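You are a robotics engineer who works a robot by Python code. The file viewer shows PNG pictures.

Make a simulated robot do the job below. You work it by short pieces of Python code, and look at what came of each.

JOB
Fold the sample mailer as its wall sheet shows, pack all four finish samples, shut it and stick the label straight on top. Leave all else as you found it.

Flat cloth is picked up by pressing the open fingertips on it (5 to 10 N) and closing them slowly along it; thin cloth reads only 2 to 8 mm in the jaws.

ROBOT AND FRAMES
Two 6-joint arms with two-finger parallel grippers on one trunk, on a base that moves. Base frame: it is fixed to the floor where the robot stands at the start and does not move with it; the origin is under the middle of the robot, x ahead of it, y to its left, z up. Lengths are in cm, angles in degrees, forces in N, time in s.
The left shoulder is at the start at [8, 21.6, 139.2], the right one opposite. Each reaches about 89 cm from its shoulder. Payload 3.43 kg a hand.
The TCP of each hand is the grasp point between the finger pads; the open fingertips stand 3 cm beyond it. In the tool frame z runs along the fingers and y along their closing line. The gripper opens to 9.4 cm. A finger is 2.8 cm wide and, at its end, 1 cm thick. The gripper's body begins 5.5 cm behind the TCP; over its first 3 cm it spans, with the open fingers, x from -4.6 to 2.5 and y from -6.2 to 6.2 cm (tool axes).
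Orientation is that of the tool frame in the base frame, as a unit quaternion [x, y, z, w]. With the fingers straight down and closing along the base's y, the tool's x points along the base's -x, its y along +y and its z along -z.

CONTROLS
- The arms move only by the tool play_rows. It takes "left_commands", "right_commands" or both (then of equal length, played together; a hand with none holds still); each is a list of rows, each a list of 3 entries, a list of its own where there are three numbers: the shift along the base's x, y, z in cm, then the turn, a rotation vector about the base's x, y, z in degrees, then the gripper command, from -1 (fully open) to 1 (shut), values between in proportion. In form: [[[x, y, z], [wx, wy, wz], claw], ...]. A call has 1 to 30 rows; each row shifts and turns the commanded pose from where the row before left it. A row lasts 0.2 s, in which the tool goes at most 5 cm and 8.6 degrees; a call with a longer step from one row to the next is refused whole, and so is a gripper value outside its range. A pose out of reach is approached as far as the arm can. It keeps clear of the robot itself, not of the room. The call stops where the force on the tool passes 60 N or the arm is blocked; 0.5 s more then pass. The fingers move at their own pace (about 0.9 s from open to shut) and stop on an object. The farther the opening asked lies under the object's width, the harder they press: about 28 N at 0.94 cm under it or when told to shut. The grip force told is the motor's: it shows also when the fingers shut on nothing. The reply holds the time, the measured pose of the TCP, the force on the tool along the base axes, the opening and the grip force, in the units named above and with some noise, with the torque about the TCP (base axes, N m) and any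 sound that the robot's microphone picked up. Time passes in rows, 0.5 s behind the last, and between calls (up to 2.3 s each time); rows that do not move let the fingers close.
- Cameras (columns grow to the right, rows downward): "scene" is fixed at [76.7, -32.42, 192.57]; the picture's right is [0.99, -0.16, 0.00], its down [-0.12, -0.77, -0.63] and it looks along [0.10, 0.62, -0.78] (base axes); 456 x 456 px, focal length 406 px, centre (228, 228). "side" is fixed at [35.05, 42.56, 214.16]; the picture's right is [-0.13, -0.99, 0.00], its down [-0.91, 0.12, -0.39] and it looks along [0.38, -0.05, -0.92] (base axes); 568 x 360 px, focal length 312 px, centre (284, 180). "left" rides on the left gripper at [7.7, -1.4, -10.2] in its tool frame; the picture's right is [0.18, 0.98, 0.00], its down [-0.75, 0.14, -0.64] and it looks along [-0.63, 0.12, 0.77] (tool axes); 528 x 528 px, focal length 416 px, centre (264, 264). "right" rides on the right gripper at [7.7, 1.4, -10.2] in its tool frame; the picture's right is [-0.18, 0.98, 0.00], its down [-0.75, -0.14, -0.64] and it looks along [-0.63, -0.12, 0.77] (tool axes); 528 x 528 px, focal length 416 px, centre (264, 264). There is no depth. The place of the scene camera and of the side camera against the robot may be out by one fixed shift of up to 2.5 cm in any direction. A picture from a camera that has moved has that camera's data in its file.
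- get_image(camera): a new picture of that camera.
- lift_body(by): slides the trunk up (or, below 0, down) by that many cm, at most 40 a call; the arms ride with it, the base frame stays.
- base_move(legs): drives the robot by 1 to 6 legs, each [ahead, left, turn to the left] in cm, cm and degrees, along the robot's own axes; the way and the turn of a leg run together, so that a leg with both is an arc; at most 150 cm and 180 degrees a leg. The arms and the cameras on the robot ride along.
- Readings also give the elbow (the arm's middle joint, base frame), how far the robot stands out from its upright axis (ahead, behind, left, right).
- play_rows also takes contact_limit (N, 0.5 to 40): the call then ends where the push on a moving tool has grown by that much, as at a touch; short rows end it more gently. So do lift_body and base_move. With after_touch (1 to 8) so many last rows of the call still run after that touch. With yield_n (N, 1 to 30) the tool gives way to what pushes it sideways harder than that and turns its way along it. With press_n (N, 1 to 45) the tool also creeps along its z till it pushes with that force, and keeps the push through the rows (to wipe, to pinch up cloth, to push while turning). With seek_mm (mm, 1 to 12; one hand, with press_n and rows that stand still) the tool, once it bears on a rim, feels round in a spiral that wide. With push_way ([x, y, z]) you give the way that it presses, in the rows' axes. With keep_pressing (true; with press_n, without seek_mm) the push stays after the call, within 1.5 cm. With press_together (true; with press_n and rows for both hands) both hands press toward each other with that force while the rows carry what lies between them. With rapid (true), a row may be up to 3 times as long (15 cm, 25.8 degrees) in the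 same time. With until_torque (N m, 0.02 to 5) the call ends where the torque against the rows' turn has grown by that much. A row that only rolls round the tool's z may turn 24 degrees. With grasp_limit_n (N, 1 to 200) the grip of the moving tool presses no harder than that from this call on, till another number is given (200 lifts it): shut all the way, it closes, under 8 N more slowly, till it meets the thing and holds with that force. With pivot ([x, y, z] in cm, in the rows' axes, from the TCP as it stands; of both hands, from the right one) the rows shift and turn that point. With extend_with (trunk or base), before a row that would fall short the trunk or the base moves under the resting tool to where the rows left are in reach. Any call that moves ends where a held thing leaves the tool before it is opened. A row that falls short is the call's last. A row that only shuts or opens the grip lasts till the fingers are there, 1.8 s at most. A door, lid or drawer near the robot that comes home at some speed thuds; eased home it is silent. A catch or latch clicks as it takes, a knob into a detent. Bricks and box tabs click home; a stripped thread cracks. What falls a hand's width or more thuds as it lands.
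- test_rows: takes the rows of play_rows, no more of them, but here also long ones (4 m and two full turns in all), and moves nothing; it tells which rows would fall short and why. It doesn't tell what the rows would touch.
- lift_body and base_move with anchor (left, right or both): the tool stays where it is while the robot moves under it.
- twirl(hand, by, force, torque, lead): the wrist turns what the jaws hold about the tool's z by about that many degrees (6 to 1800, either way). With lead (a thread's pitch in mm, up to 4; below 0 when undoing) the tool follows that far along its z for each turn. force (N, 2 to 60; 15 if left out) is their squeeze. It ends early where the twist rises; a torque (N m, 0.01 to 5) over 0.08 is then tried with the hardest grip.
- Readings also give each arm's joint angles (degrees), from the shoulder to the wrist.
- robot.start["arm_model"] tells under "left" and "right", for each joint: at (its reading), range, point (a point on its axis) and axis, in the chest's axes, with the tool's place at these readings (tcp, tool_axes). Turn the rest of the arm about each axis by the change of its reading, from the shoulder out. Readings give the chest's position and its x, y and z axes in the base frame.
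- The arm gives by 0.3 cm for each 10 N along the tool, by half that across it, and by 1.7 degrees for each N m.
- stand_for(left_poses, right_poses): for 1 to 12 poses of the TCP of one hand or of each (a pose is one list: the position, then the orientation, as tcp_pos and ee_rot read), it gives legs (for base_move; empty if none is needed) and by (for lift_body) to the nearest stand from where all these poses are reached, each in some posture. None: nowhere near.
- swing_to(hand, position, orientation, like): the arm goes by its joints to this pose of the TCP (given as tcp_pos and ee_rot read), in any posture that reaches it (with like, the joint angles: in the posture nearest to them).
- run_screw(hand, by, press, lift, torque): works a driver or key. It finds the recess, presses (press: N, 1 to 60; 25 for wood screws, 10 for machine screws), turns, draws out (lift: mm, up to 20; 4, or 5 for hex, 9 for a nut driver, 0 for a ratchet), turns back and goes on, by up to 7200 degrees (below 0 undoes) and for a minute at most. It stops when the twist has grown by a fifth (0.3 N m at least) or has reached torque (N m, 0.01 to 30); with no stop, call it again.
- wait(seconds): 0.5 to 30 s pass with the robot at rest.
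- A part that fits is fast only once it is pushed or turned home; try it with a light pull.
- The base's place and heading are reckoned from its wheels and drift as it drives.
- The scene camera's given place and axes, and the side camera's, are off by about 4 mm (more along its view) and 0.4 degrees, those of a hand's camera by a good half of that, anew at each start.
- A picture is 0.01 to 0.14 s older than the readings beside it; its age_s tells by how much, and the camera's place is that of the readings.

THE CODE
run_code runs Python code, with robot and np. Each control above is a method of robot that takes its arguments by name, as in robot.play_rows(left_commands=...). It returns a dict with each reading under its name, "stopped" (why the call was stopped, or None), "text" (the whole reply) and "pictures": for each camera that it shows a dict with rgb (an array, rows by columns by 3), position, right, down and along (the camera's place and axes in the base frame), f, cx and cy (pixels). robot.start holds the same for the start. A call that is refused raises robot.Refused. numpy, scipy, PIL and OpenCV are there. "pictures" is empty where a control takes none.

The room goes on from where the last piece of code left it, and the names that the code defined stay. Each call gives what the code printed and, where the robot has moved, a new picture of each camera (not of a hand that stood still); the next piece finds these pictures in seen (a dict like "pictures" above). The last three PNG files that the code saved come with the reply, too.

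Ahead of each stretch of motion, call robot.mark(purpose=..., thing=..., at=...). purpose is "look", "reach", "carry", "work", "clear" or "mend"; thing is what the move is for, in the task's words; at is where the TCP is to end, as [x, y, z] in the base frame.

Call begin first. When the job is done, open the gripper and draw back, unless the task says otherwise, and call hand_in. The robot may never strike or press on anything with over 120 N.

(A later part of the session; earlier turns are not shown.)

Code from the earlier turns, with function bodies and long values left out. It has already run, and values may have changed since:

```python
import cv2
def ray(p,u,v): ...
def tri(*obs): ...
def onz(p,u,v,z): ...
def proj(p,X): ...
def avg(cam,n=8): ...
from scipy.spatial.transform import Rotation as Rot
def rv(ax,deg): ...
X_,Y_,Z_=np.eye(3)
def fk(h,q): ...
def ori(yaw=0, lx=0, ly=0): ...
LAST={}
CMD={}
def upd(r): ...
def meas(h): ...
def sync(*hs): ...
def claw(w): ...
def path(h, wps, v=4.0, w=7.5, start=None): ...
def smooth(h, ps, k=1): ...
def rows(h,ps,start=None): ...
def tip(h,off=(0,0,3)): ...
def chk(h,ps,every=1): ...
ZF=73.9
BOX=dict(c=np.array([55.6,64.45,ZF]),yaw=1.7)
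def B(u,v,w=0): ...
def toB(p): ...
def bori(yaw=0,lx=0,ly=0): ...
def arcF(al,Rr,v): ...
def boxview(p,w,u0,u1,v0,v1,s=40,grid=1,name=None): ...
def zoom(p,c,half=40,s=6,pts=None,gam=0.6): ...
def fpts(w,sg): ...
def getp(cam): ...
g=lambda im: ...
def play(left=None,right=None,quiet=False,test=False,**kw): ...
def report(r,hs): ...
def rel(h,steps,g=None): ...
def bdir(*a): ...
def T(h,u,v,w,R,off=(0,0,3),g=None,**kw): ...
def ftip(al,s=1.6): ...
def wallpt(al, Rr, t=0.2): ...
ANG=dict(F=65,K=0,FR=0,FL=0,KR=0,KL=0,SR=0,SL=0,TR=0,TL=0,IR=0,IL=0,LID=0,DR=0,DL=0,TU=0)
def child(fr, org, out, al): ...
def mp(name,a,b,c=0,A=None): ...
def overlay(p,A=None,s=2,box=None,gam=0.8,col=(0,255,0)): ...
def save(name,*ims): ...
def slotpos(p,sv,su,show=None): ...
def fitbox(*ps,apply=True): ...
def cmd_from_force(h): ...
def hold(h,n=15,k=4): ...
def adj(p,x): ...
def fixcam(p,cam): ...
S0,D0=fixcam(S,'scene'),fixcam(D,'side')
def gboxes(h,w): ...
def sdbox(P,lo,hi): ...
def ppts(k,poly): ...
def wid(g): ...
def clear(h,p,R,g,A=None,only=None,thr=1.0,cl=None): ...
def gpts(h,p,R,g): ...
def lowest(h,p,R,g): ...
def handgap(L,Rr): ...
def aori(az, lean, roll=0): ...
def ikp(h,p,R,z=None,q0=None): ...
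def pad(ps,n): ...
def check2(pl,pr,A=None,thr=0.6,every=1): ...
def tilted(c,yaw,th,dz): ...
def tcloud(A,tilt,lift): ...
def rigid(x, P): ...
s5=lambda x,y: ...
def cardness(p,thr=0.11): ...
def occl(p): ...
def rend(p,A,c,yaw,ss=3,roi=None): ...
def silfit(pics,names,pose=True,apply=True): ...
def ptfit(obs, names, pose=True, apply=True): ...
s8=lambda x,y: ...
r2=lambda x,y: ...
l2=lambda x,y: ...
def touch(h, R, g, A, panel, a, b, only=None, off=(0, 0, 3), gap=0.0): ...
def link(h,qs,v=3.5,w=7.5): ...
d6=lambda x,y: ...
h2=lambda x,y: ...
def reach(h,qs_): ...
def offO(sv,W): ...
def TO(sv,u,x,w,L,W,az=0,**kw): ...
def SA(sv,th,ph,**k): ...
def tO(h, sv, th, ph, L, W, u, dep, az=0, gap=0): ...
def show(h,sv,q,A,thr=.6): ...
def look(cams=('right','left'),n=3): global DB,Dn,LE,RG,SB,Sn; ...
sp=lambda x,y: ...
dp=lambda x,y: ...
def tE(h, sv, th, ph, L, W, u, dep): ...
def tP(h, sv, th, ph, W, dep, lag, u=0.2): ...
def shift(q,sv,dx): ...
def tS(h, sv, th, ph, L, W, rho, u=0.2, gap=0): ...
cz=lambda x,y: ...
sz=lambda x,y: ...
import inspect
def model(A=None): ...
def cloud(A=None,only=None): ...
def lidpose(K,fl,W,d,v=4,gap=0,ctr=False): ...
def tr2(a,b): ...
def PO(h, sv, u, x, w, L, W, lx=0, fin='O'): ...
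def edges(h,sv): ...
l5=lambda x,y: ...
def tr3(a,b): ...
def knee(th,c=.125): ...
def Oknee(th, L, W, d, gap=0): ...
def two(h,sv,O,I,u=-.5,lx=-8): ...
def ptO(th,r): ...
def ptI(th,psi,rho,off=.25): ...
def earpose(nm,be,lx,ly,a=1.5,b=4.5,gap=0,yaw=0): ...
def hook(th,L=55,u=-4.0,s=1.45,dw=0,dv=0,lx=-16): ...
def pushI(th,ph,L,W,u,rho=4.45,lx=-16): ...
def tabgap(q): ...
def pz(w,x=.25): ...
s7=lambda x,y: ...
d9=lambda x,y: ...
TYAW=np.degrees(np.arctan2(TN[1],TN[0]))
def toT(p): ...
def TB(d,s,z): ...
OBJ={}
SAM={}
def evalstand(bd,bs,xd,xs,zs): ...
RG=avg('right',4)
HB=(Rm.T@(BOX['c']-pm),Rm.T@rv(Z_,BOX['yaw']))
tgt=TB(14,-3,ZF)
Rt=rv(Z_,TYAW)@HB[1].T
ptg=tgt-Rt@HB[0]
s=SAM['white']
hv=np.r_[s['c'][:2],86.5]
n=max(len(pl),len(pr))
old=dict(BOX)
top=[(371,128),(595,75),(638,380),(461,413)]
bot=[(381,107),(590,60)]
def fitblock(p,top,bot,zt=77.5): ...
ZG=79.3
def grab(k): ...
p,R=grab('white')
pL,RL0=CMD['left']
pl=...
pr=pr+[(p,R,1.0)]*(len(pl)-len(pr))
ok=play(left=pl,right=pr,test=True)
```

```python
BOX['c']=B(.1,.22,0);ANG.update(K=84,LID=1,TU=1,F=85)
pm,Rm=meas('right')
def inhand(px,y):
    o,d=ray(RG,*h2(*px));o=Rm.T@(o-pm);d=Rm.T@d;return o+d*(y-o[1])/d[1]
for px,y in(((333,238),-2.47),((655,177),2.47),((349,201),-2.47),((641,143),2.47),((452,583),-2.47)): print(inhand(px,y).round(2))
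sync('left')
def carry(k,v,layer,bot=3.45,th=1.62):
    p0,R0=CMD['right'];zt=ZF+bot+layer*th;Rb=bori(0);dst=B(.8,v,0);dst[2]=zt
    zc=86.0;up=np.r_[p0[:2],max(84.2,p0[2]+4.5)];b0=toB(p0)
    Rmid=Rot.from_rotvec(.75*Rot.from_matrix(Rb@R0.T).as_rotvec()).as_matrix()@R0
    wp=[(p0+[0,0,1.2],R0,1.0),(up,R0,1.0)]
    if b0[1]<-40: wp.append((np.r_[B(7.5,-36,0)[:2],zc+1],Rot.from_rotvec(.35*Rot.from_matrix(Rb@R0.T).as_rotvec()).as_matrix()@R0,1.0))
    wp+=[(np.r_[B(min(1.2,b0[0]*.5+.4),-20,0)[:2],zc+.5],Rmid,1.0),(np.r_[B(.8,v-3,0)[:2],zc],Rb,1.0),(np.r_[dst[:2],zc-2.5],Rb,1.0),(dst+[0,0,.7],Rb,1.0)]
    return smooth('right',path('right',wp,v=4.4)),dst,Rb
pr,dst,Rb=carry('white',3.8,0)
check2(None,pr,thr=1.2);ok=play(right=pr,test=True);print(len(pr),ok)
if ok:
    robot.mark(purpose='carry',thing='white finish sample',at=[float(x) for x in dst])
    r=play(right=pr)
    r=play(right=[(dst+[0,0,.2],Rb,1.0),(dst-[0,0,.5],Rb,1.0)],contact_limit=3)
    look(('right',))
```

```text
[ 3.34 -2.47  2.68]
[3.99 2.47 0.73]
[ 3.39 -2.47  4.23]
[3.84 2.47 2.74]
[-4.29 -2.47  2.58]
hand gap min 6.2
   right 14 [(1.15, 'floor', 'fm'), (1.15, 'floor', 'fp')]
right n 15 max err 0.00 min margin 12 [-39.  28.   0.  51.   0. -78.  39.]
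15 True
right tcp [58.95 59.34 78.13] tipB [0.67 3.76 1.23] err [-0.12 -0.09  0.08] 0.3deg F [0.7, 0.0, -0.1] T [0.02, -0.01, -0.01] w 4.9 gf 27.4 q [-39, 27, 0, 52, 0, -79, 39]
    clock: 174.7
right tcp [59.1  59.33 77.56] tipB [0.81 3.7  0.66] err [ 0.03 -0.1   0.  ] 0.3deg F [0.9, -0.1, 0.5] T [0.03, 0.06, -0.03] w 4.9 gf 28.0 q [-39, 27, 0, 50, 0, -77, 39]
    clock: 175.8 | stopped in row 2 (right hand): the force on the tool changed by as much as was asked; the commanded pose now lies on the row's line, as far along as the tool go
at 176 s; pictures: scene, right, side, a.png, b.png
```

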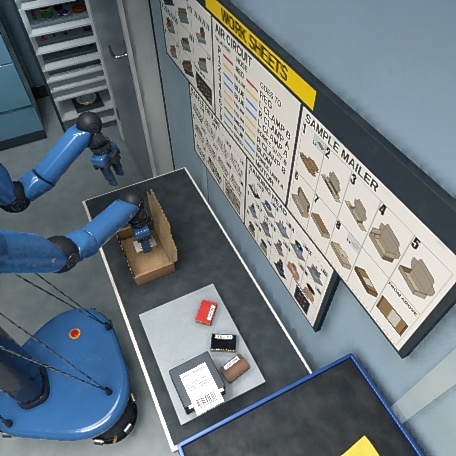

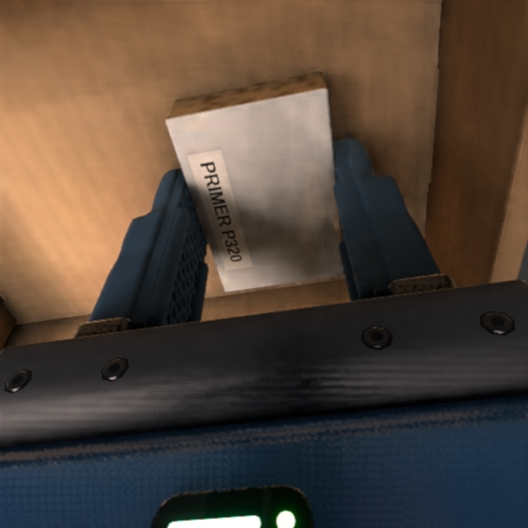

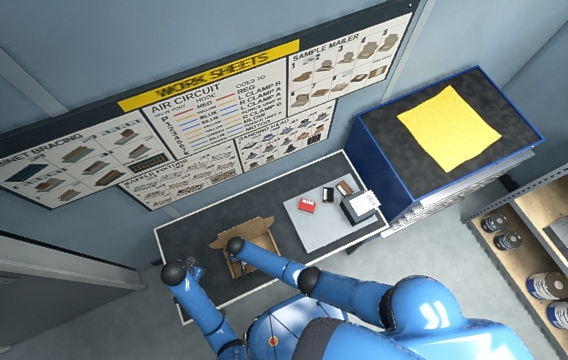

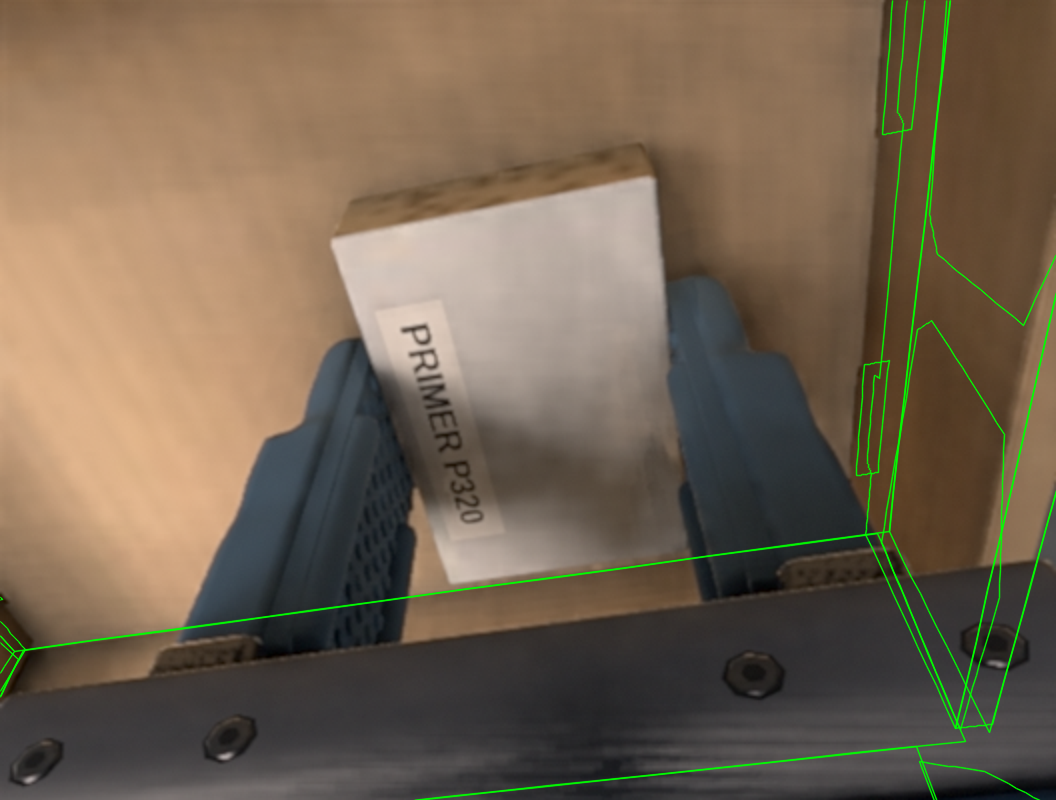

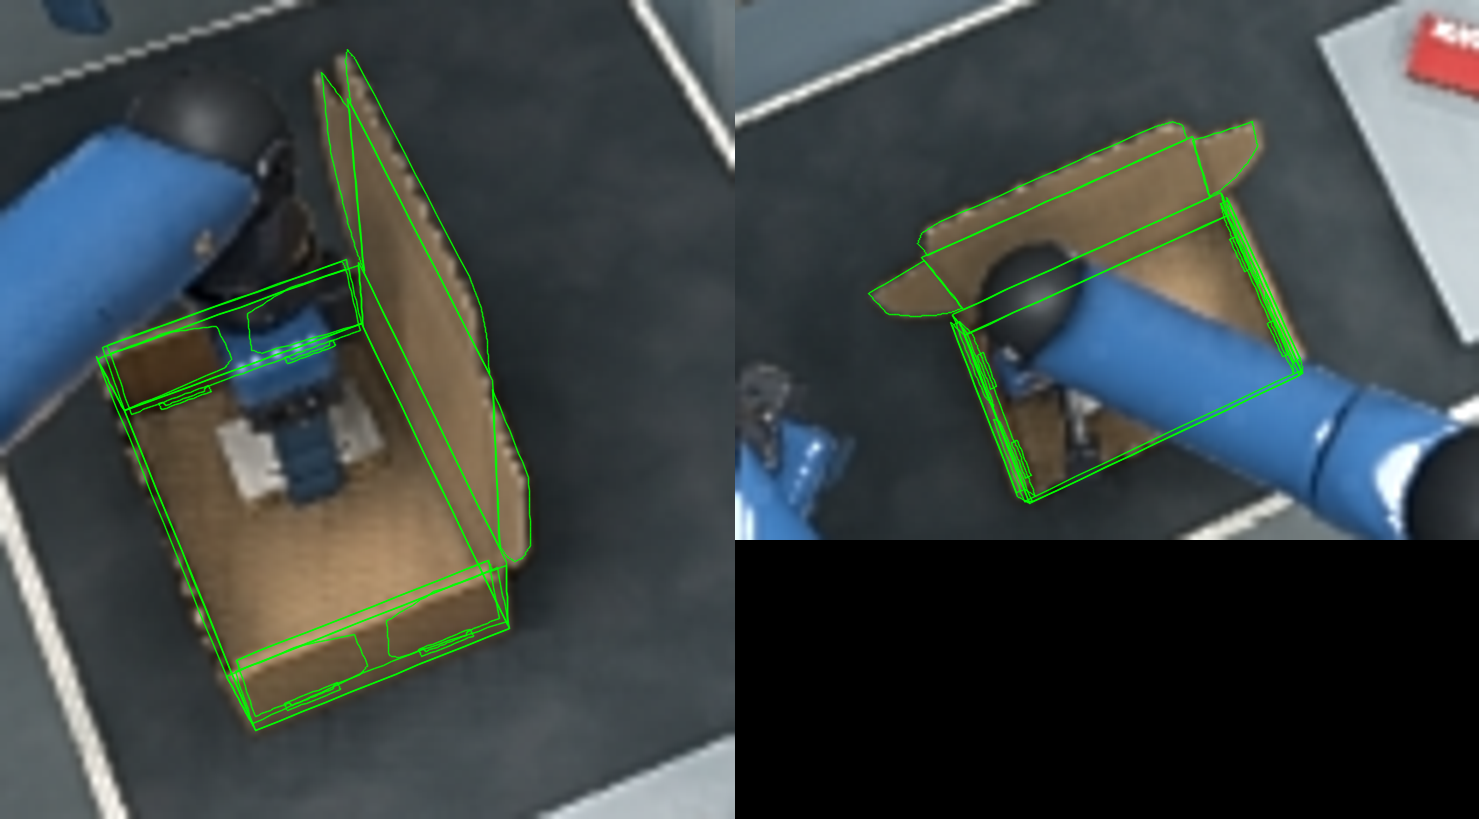

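```python
ZG=79.25
def fetch(k,hover=False):
    p0,R0=CMD['right'];b0=toB(p0);p,R=grab(k);bt=toB(p);g=claw(6.5)
    mid=lambda f:Rot.from_rotvec(f*Rot.from_matrix(R@R0.T).as_rotvec()).as_matrix()@R0
    o=[(p0,R0,claw(5.8)),(p0+[0,0,.5],R0,claw(5.8))]
    wp=[(np.r_[p0[:2],83.8],R0,claw(5.8)),(np.r_[B(.6,b0[1]-4,0)[:2],85.6],R0,g),(np.r_[B(1.2,-20,0)[:2],86.2],mid(.2),g)]
    if bt[1]<-40: wp.append((np.r_[B(7.5,-35,0)[:2],87.5],mid(.65),g))
    wp+=[(np.r_[p[:2],86.3 if hover else 84.5],R,g)]
    if not hover: wp+=[(p+[0,0,.8],R,g),(p,R,g)]
    ps=path('right',wp,v=4.4,start=o[-1]);c=CMD['right'];CMD['right']=o[-1][:2];ps=smooth('right',ps);CMD['right']=c
    return o+ps+([] if hover else [(p,R,1.0)]),p
def put(k,v,layer):
    pr,dst,Rb=carry(k,v,layer,bot=float(meas('right')[0][2]-75.8));check2(None,pr[:-2],thr=1.0)
    assert play(right=pr,test=True)
    robot.mark(purpose='carry',thing=k+' finish sample',at=[float(x) for x in dst])
    r=play(right=pr)
    if not r['stopped']: r=play(right=[(dst+[0,0,.1],Rb,1.0),(dst-[0,0,.6],Rb,1.0)],contact_limit=3)
    print('planned z %.2f'%dst[2]);return r
pr,p=fetch('red');check2(None,pr[3:],thr=1.0)
ok=play(right=pr,test=True);print(len(pr),ok)
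if ok:
    robot.mark(purpose='reach',thing='red finish sample',at=[float(x) for x in p])
    r=play(right=pr);RG=avg('right',3);im1=overlay(RG,False,s=1)
    if 4.6<LAST['right_width']<5.1 and not r['stopped']: r=put('red',-3.8,0)
    look(('right',));save('c.png',im1)
```

```text
hand gap min 6.7
right n 18 max err 0.00 min margin 13 [  4.  21.   0.  63.  -0. -84. -52.]
21 True
right tcp [78.03 28.22 79.33] tipB [  9.3  -31.69   2.43] err [-0.01 -0.08  0.08] 0.5deg F [0.1, -0.6, 1.4] T [0.0, 0.02, 0.03] w 4.9 gf 28.1 q [5, 21, 0, 63, 0, -84, -52]
    clock: 181.5
hand gap min 13.8
right n 13 max err 0.00 min margin 13 [-32.  17.   0.  72.   0. -89.  32.]
right tcp [61.49 52.16 78.2 ] tipB [ 0.88 -3.86  1.3 ] err [ 0.09 -0.04  0.07] 0.2deg F [-0.2, -0.9, 0.1] T [0.0, 0.02, 0.01] w 4.9 gf 28.2 q [-32, 18, 0, 66, 0, -84, 32]
    clock: 184.9
right tcp [61.46 52.17 77.58] tipB [ 0.85 -3.84  0.68] err [ 0.06 -0.03  0.  ] 0.1deg F [-0.2, -1.5, -0.2] T [-0.01, 0.0, -0.02] w 4.9 gf 27.5 q [-32, 18, 0, 65, 0, -83, 32]
    clock: 186.0 | stopped in row 2 (right hand): the force on the tool changed by as much as was asked; the commanded pose now lies on the row's line, as far along as the tool go
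planned z 77.43
at 186 s; pictures: scene, right, side, a.png, b.png, c.png
```

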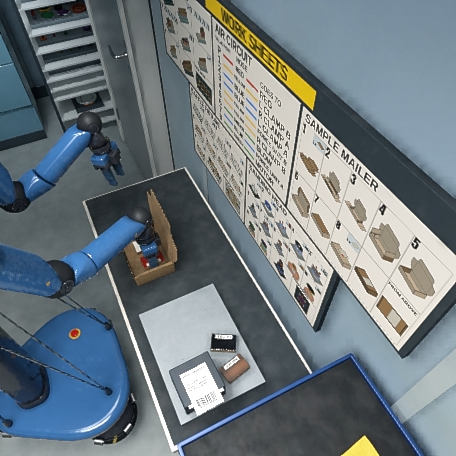

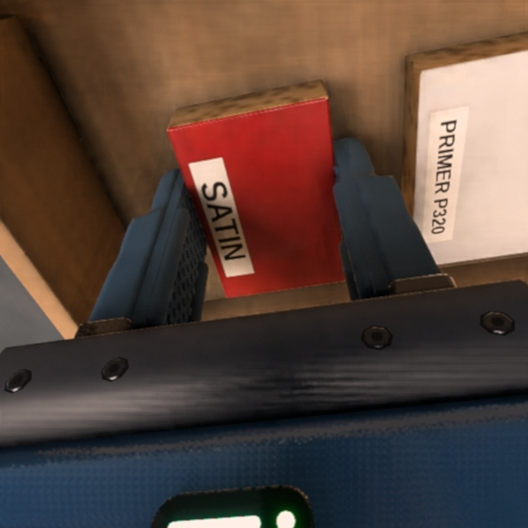

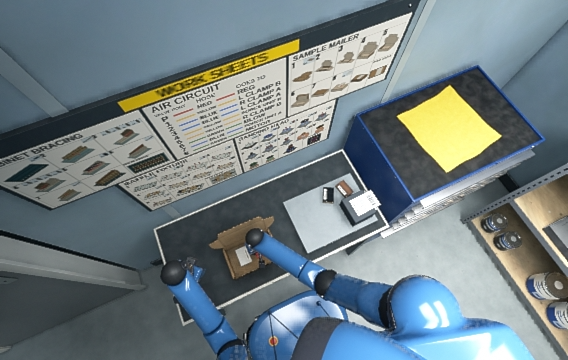

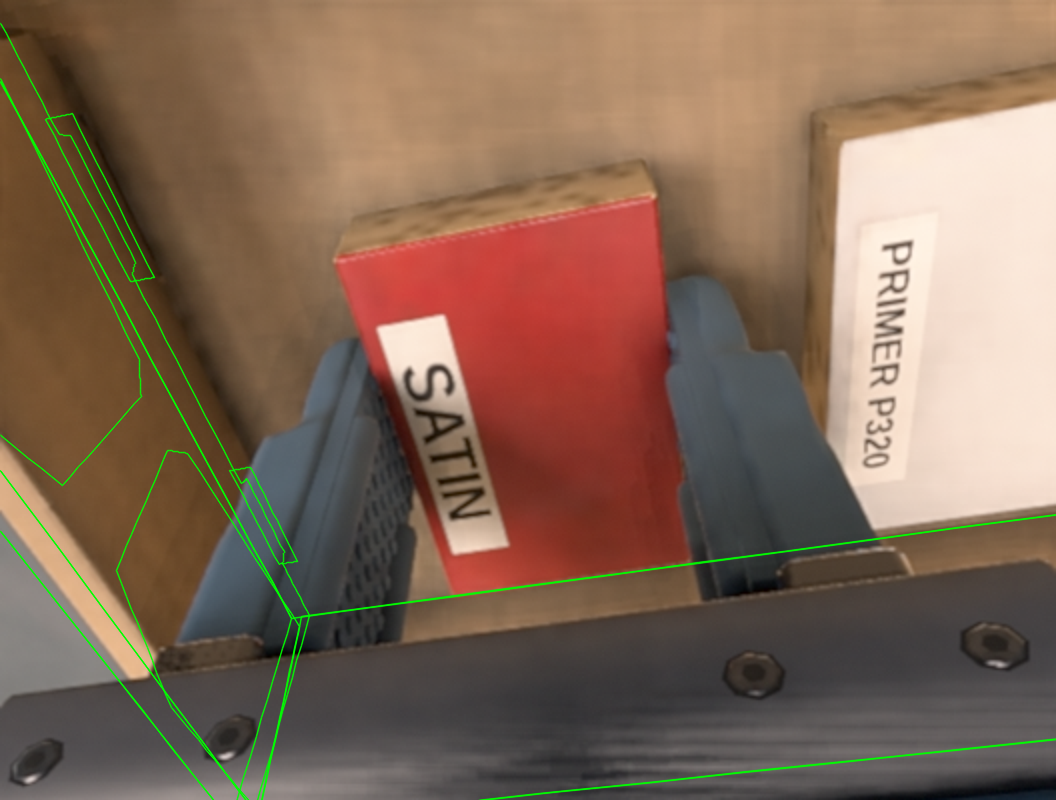

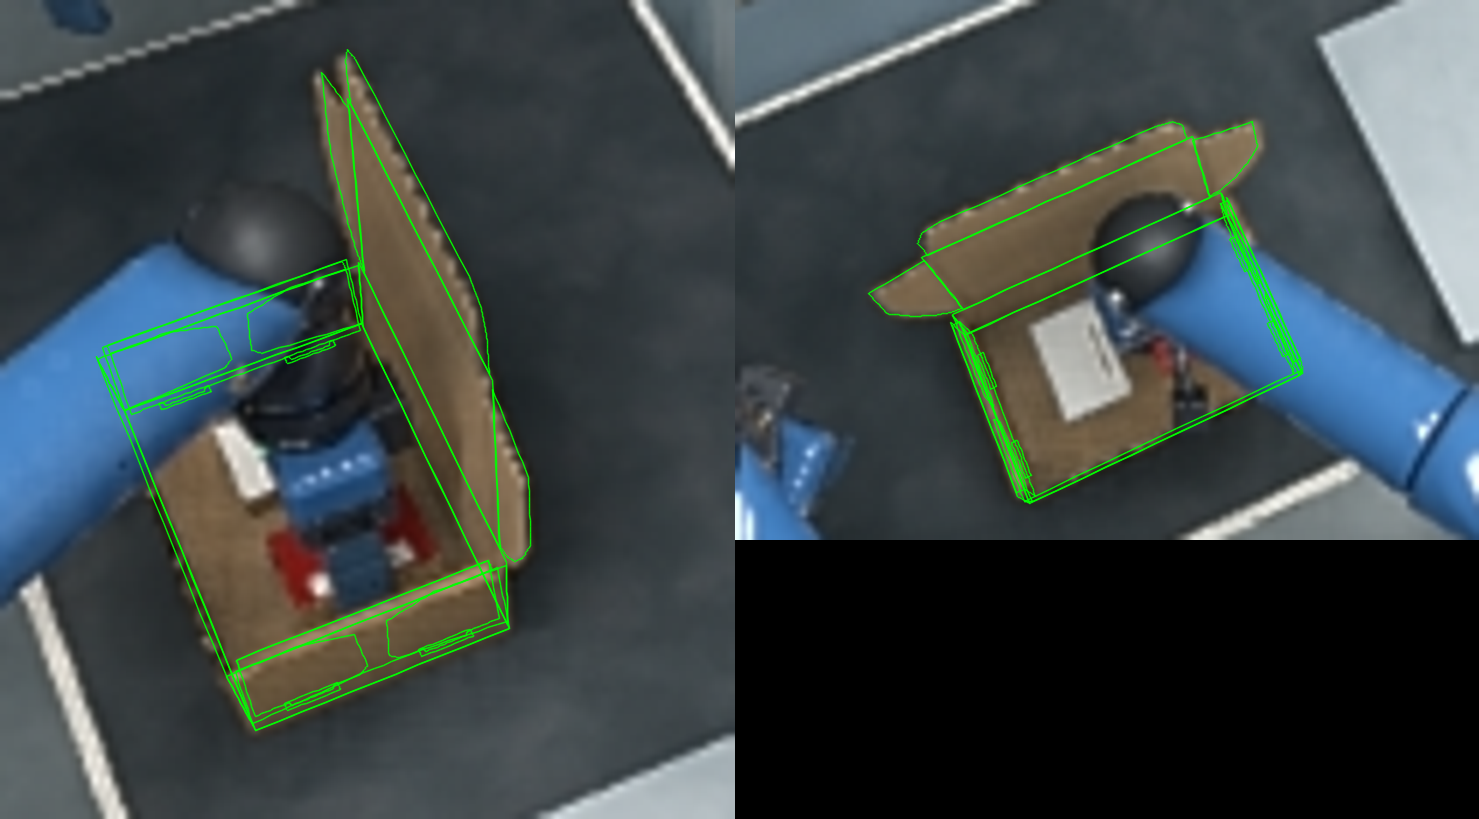

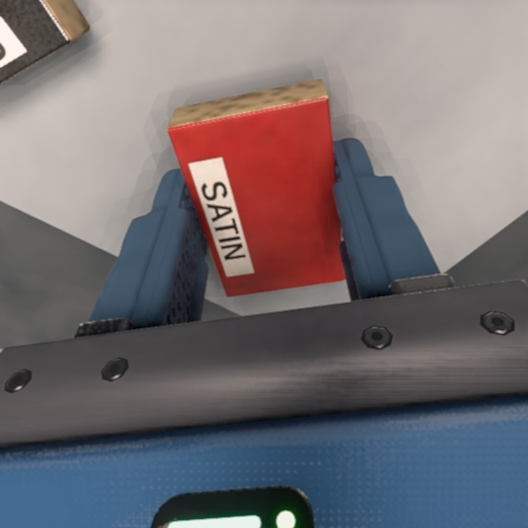

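```python
def ovobj(p,s=2,keys=None,gam=.8):
    im=overlay(p,False,s=s,gam=gam)
    for k,Q in OBJ.items():
        if (keys is None or k in keys) and ((Q-p['position'])@p['along']>2).all(): cv2.polylines(im,[np.round(proj(p,Q)*s).astype(np.int32)],True,(0,255,0),1,cv2.LINE_AA)
    return im
pr,p=fetch('black',hover=True);check2(None,pr[3:],thr=1.0)
ok=play(right=pr,test=True);print(len(pr),ok)
if ok:
    robot.mark(purpose='reach',thing='black finish sample',at=[float(x) for x in p])
    r=play(right=pr);RG=avg('right',4);RGb=RG;save('a.png',ovobj(RG,keys=('black','brown','label','disp')))
```

```text
hand gap min 14.2
right n 12 max err 0.00 min margin 13 [ 17.  25.   0.  70.  -0. -95.  11.]
15 True
right tcp [82.11 17.7  86.19] tipB [  9.96 -42.97   9.29] err [ 0.05 -0.1  -0.11] 0.2deg F [-0.6, -0.5, 0.1] T [0.05, -0.01, 0.02] w 6.49 gf 0.0 q [18, 25, 0, 70, 0, -95, 12]
    clock: 189.9
at 190 s; pictures: scene, right, side, a.png
```

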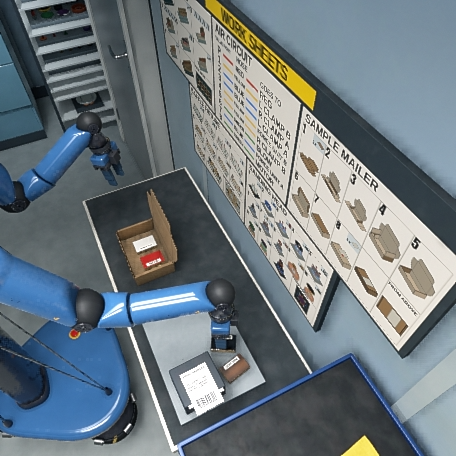

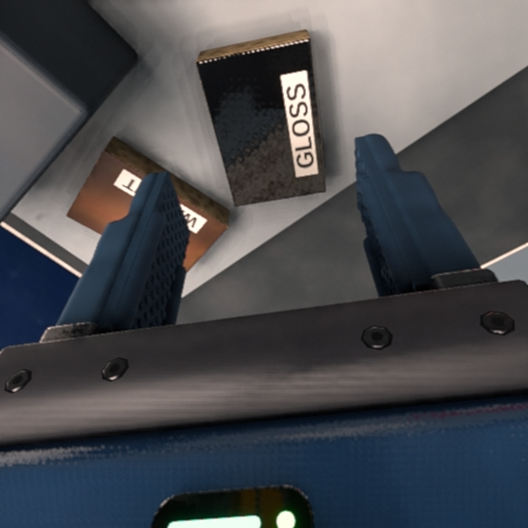

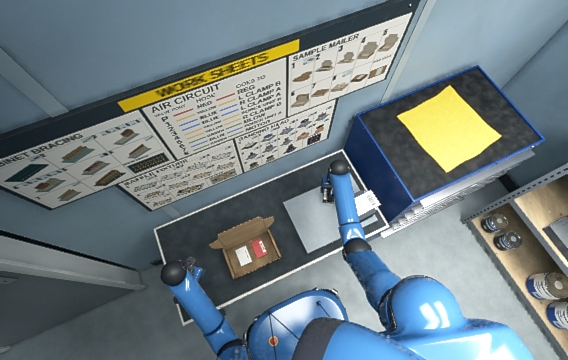

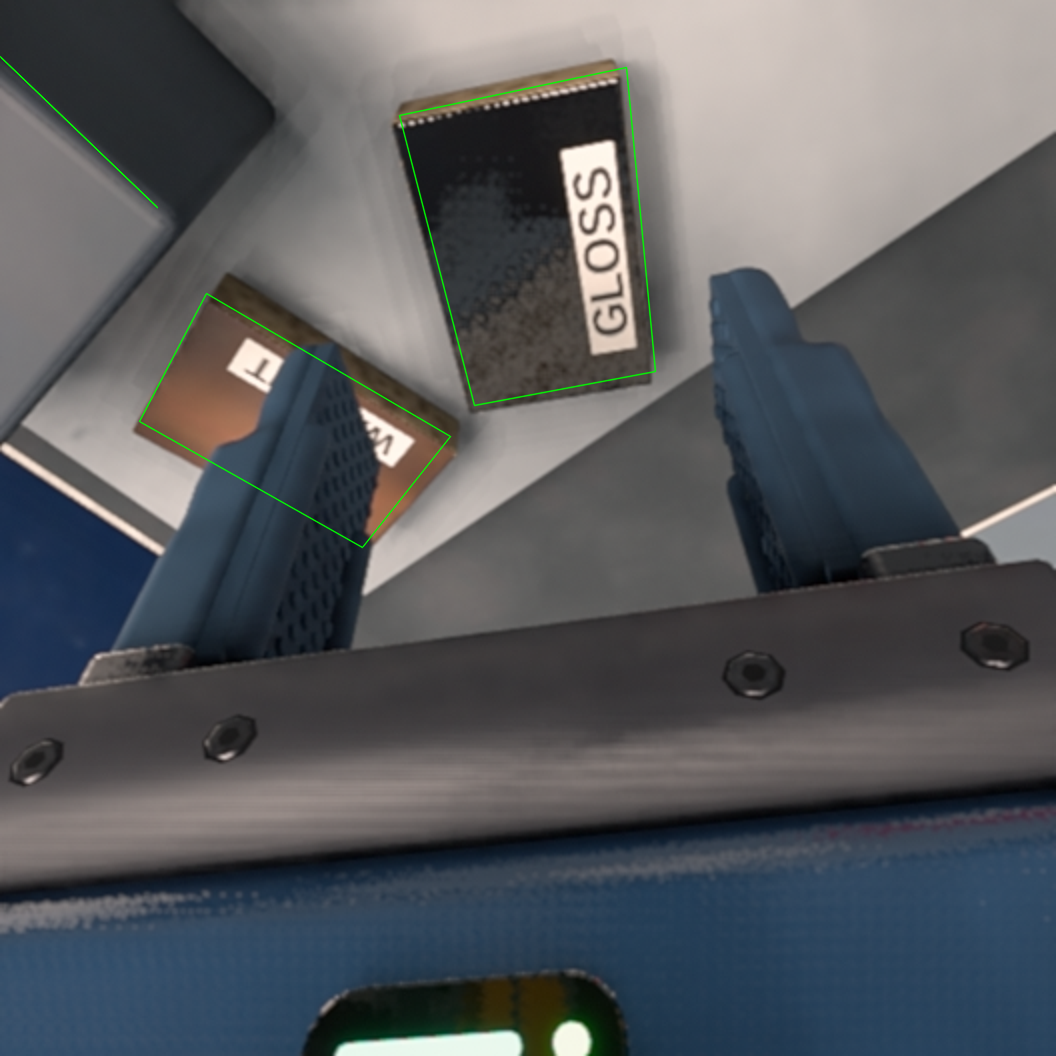

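```python
Q=np.array([onz(RG,*h2(*t),77.4) for t in((394,126),(619,80),(652,382),(471,412))]);e=(Q[3]-Q[0]+Q[2]-Q[1]);SAM['black'].update(c=Q.mean(0),yaw=np.degrees(np.arctan2(e[1],e[0])))
Q=np.array([onz(RG,*h2(*t),77.4) for t in((203,300),(456,454),(133,430))]);e=Q[1]-Q[0];SAM['brown'].update(c=(Q[1]+Q[2])/2,yaw=np.degrees(np.arctan2(e[1],e[0])));print(SAM,np.linalg.norm(e),np.linalg.norm(Q[2]-Q[0]))
b=onz(RG,*h2(275,115),75.8);o,d=ray(RG,*h2(172,222));t=np.linalg.lstsq(np.c_[d[:2]],b[:2]-o[:2],rcond=None)[0][0];print('disp corner',toT(b).round(2),(o+t*d).round(2))
sync('right');p,R=grab('black')
pr=path('right',[(p+[0,0,3.5],R,claw(6.4)),(p+[0,0,.8],R,claw(6.4)),(p,R,claw(6.4)),(p,R,1.0)],v=4)
r=play(right=pr)
if 4.6<LAST['right_width']<5.1 and not r['stopped']: r=put('black',3.72,1)
look(('right',))
```

```text
{'red': {'c': array([78.04, 28.3 , 77.6 ]), 'yaw': 65}, 'white': {'c': array([67.9 , 22.25, 77.6 ]), 'yaw': 41}, 'black': {'c': array([82.24360798, 17.66734113, 77.4       ]), 'yaw': np.float64(-11.393412731565622)}, 'brown': {'c': array([84.44305349,  9.69309459, 77.4       ]), 'yaw': np.float64(30.21319215267602)}} 7.458062995773403 4.74358285488825
disp corner [ 18.1  -48.55  75.8 ] [77.2  13.19 82.67]
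right tcp [82.27 17.72 79.26] tipB [ 10.12 -43.     2.36] err [0.03 0.05 0.01] 0.2deg F [1.1, -1.0, 1.0] T [-0.04, -0.03, 0.0] w 4.87 gf 27.9 q [18, 27, 0, 53, 0, -81, 12]
    clock: 191.9
hand gap min 6.7
right n 14 max err 0.00 min margin 12 [-38.  24.   0.  66.   0. -90.  38.]
right tcp [59.05 59.42 79.72] tipB [0.77 3.8  2.82] err [-0.05  0.07  0.04] 0.2deg F [0.2, -0.5, -1.0] T [-0.01, 0.0, -0.02] w 4.87 gf 27.4 q [-39, 26, 0, 56, 0, -82, 39]
    clock: 195.6
right tcp [59.05 59.29 79.21] tipB [0.73 3.67 2.31] err [-0.05 -0.06  0.  ] 0.2deg F [0.4, 0.5, 0.7] T [0.03, 0.01, 0.02] w 4.87 gf 28.1 q [-39, 26, 0, 55, 0, -81, 39]
    clock: 196.7 | stopped in row 2 (right hand): the force on the tool changed by as much as was asked; the commanded pose now lies on the row's line, as far along as the tool go
planned z 78.98
at 197 s; pictures: scene, right, side, a.png, b.png
```

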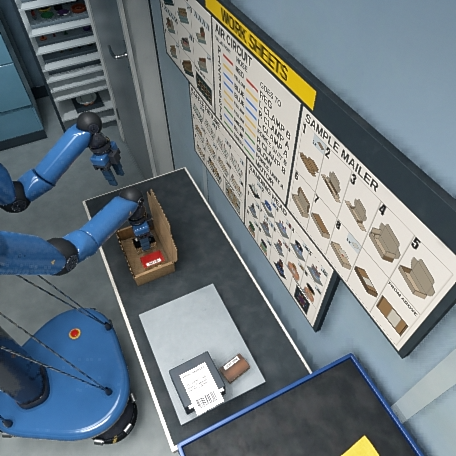

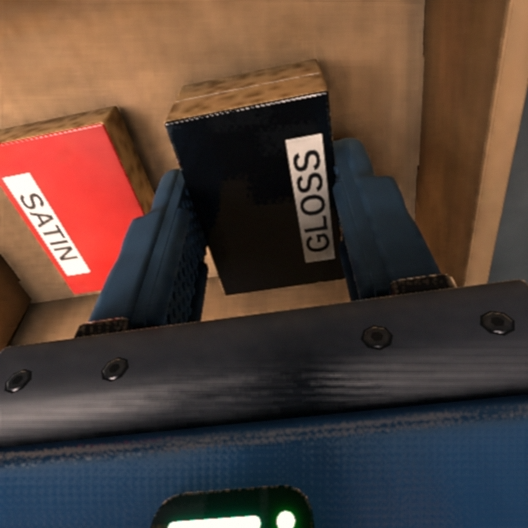

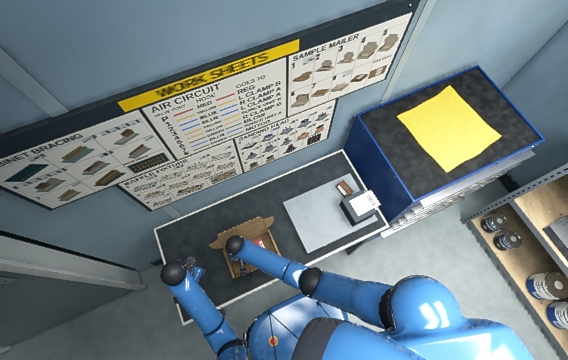

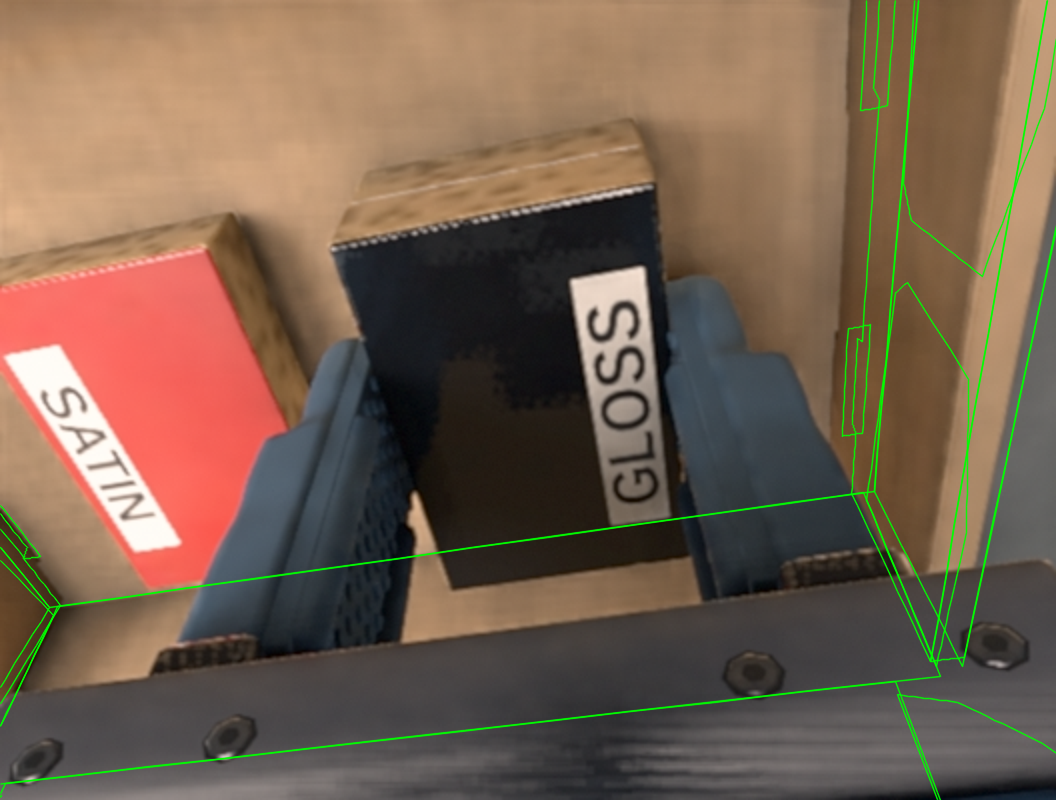

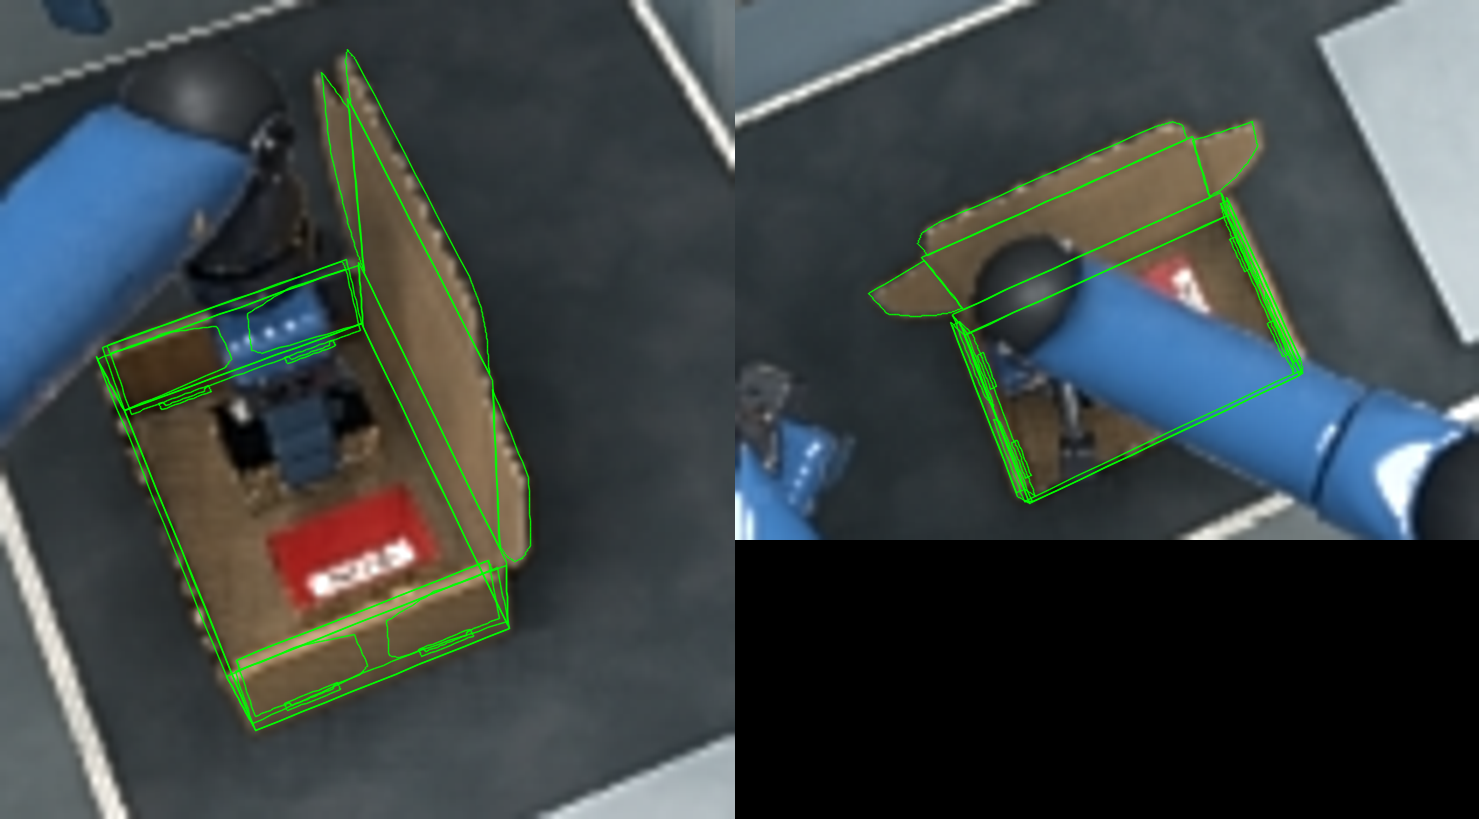

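```python
exec(inspect.getsource(carry).replace("max(84.2,p0[2]+4.5)","86.6"))
pr,p=fetch('brown',hover=True);check2(None,pr[3:],thr=1.0)
ok=play(right=pr,test=True);print(len(pr),ok)
if ok:
    robot.mark(purpose='reach',thing='brown finish sample',at=[float(x) for x in p])
    r=play(right=pr);RGn=avg('right',4);im0=ovobj(RGn,keys=('brown','label','disp'))
    sync('right');p,R=grab('brown')
    r=play(right=path('right',[(p+[0,0,3.5],R,claw(6.4)),(p+[0,0,.8],R,claw(6.4)),(p,R,claw(6.4)),(p,R,1.0)],v=4))
    RGm=avg('right',3)
    if 4.6<LAST['right_width']<5.1 and not r['stopped']: r=put('brown',-3.82,1)
    look(('right',));save('c.png',im0)
```

```text
hand gap min 9.5
right n 15 max err 0.00 min margin 13 [ 26.  30.   0.  61.  -0. -91. -38.]
18 True
right tcp [84.23  9.62 86.17] tipB [  9.51 -51.33   9.27] err [-0.21 -0.07 -0.13] 0.3deg F [0.0, -0.3, 0.5] T [-0.02, -0.03, 0.01] w 6.46 gf 0.0 q [26, 30, 0, 61, 0, -91, -39]
    clock: 201.2
right tcp [84.74  9.79 79.43] tipB [ 10.05 -51.31   2.53] err [0.3  0.1  0.18] 0.1deg F [-0.3, -0.8, 0.1] T [0.0, 0.02, 0.01] w 4.9 gf 28.5 q [26, 35, 0, 40, 0, -75, -38]
    clock: 203.5
hand gap min 14.0
right n 15 max err 0.00 min margin 13 [-31.  16.   0.  78.   0. -94.  31.]
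right tcp [61.49 52.23 79.93] tipB [ 0.91 -3.77  3.03] err [0.09 0.05 0.08] 0.6deg F [-0.3, -0.7, -0.5] T [0.01, 0.0, 0.02] w 4.9 gf 27.9 q [-31, 17, 0, 70, 0, -87, 32]
    clock: 207.4
right tcp [61.57 52.19 79.3 ] tipB [ 0.96 -3.84  2.4 ] err [0.17 0.01 0.  ] 0.4deg F [-0.2, -1.0, 0.1] T [0.0, 0.02, 0.02] w 4.9 gf 27.8 q [-31, 18, 0, 69, 0, -86, 32]
    clock: 208.5 | stopped in row 2 (right hand): the force on the tool changed by as much as was asked; the commanded pose now lies on the row's line, as far along as the tool go
planned z 79.15
at 208 s; pictures: scene, right, side, a.png, b.png, c.png
```

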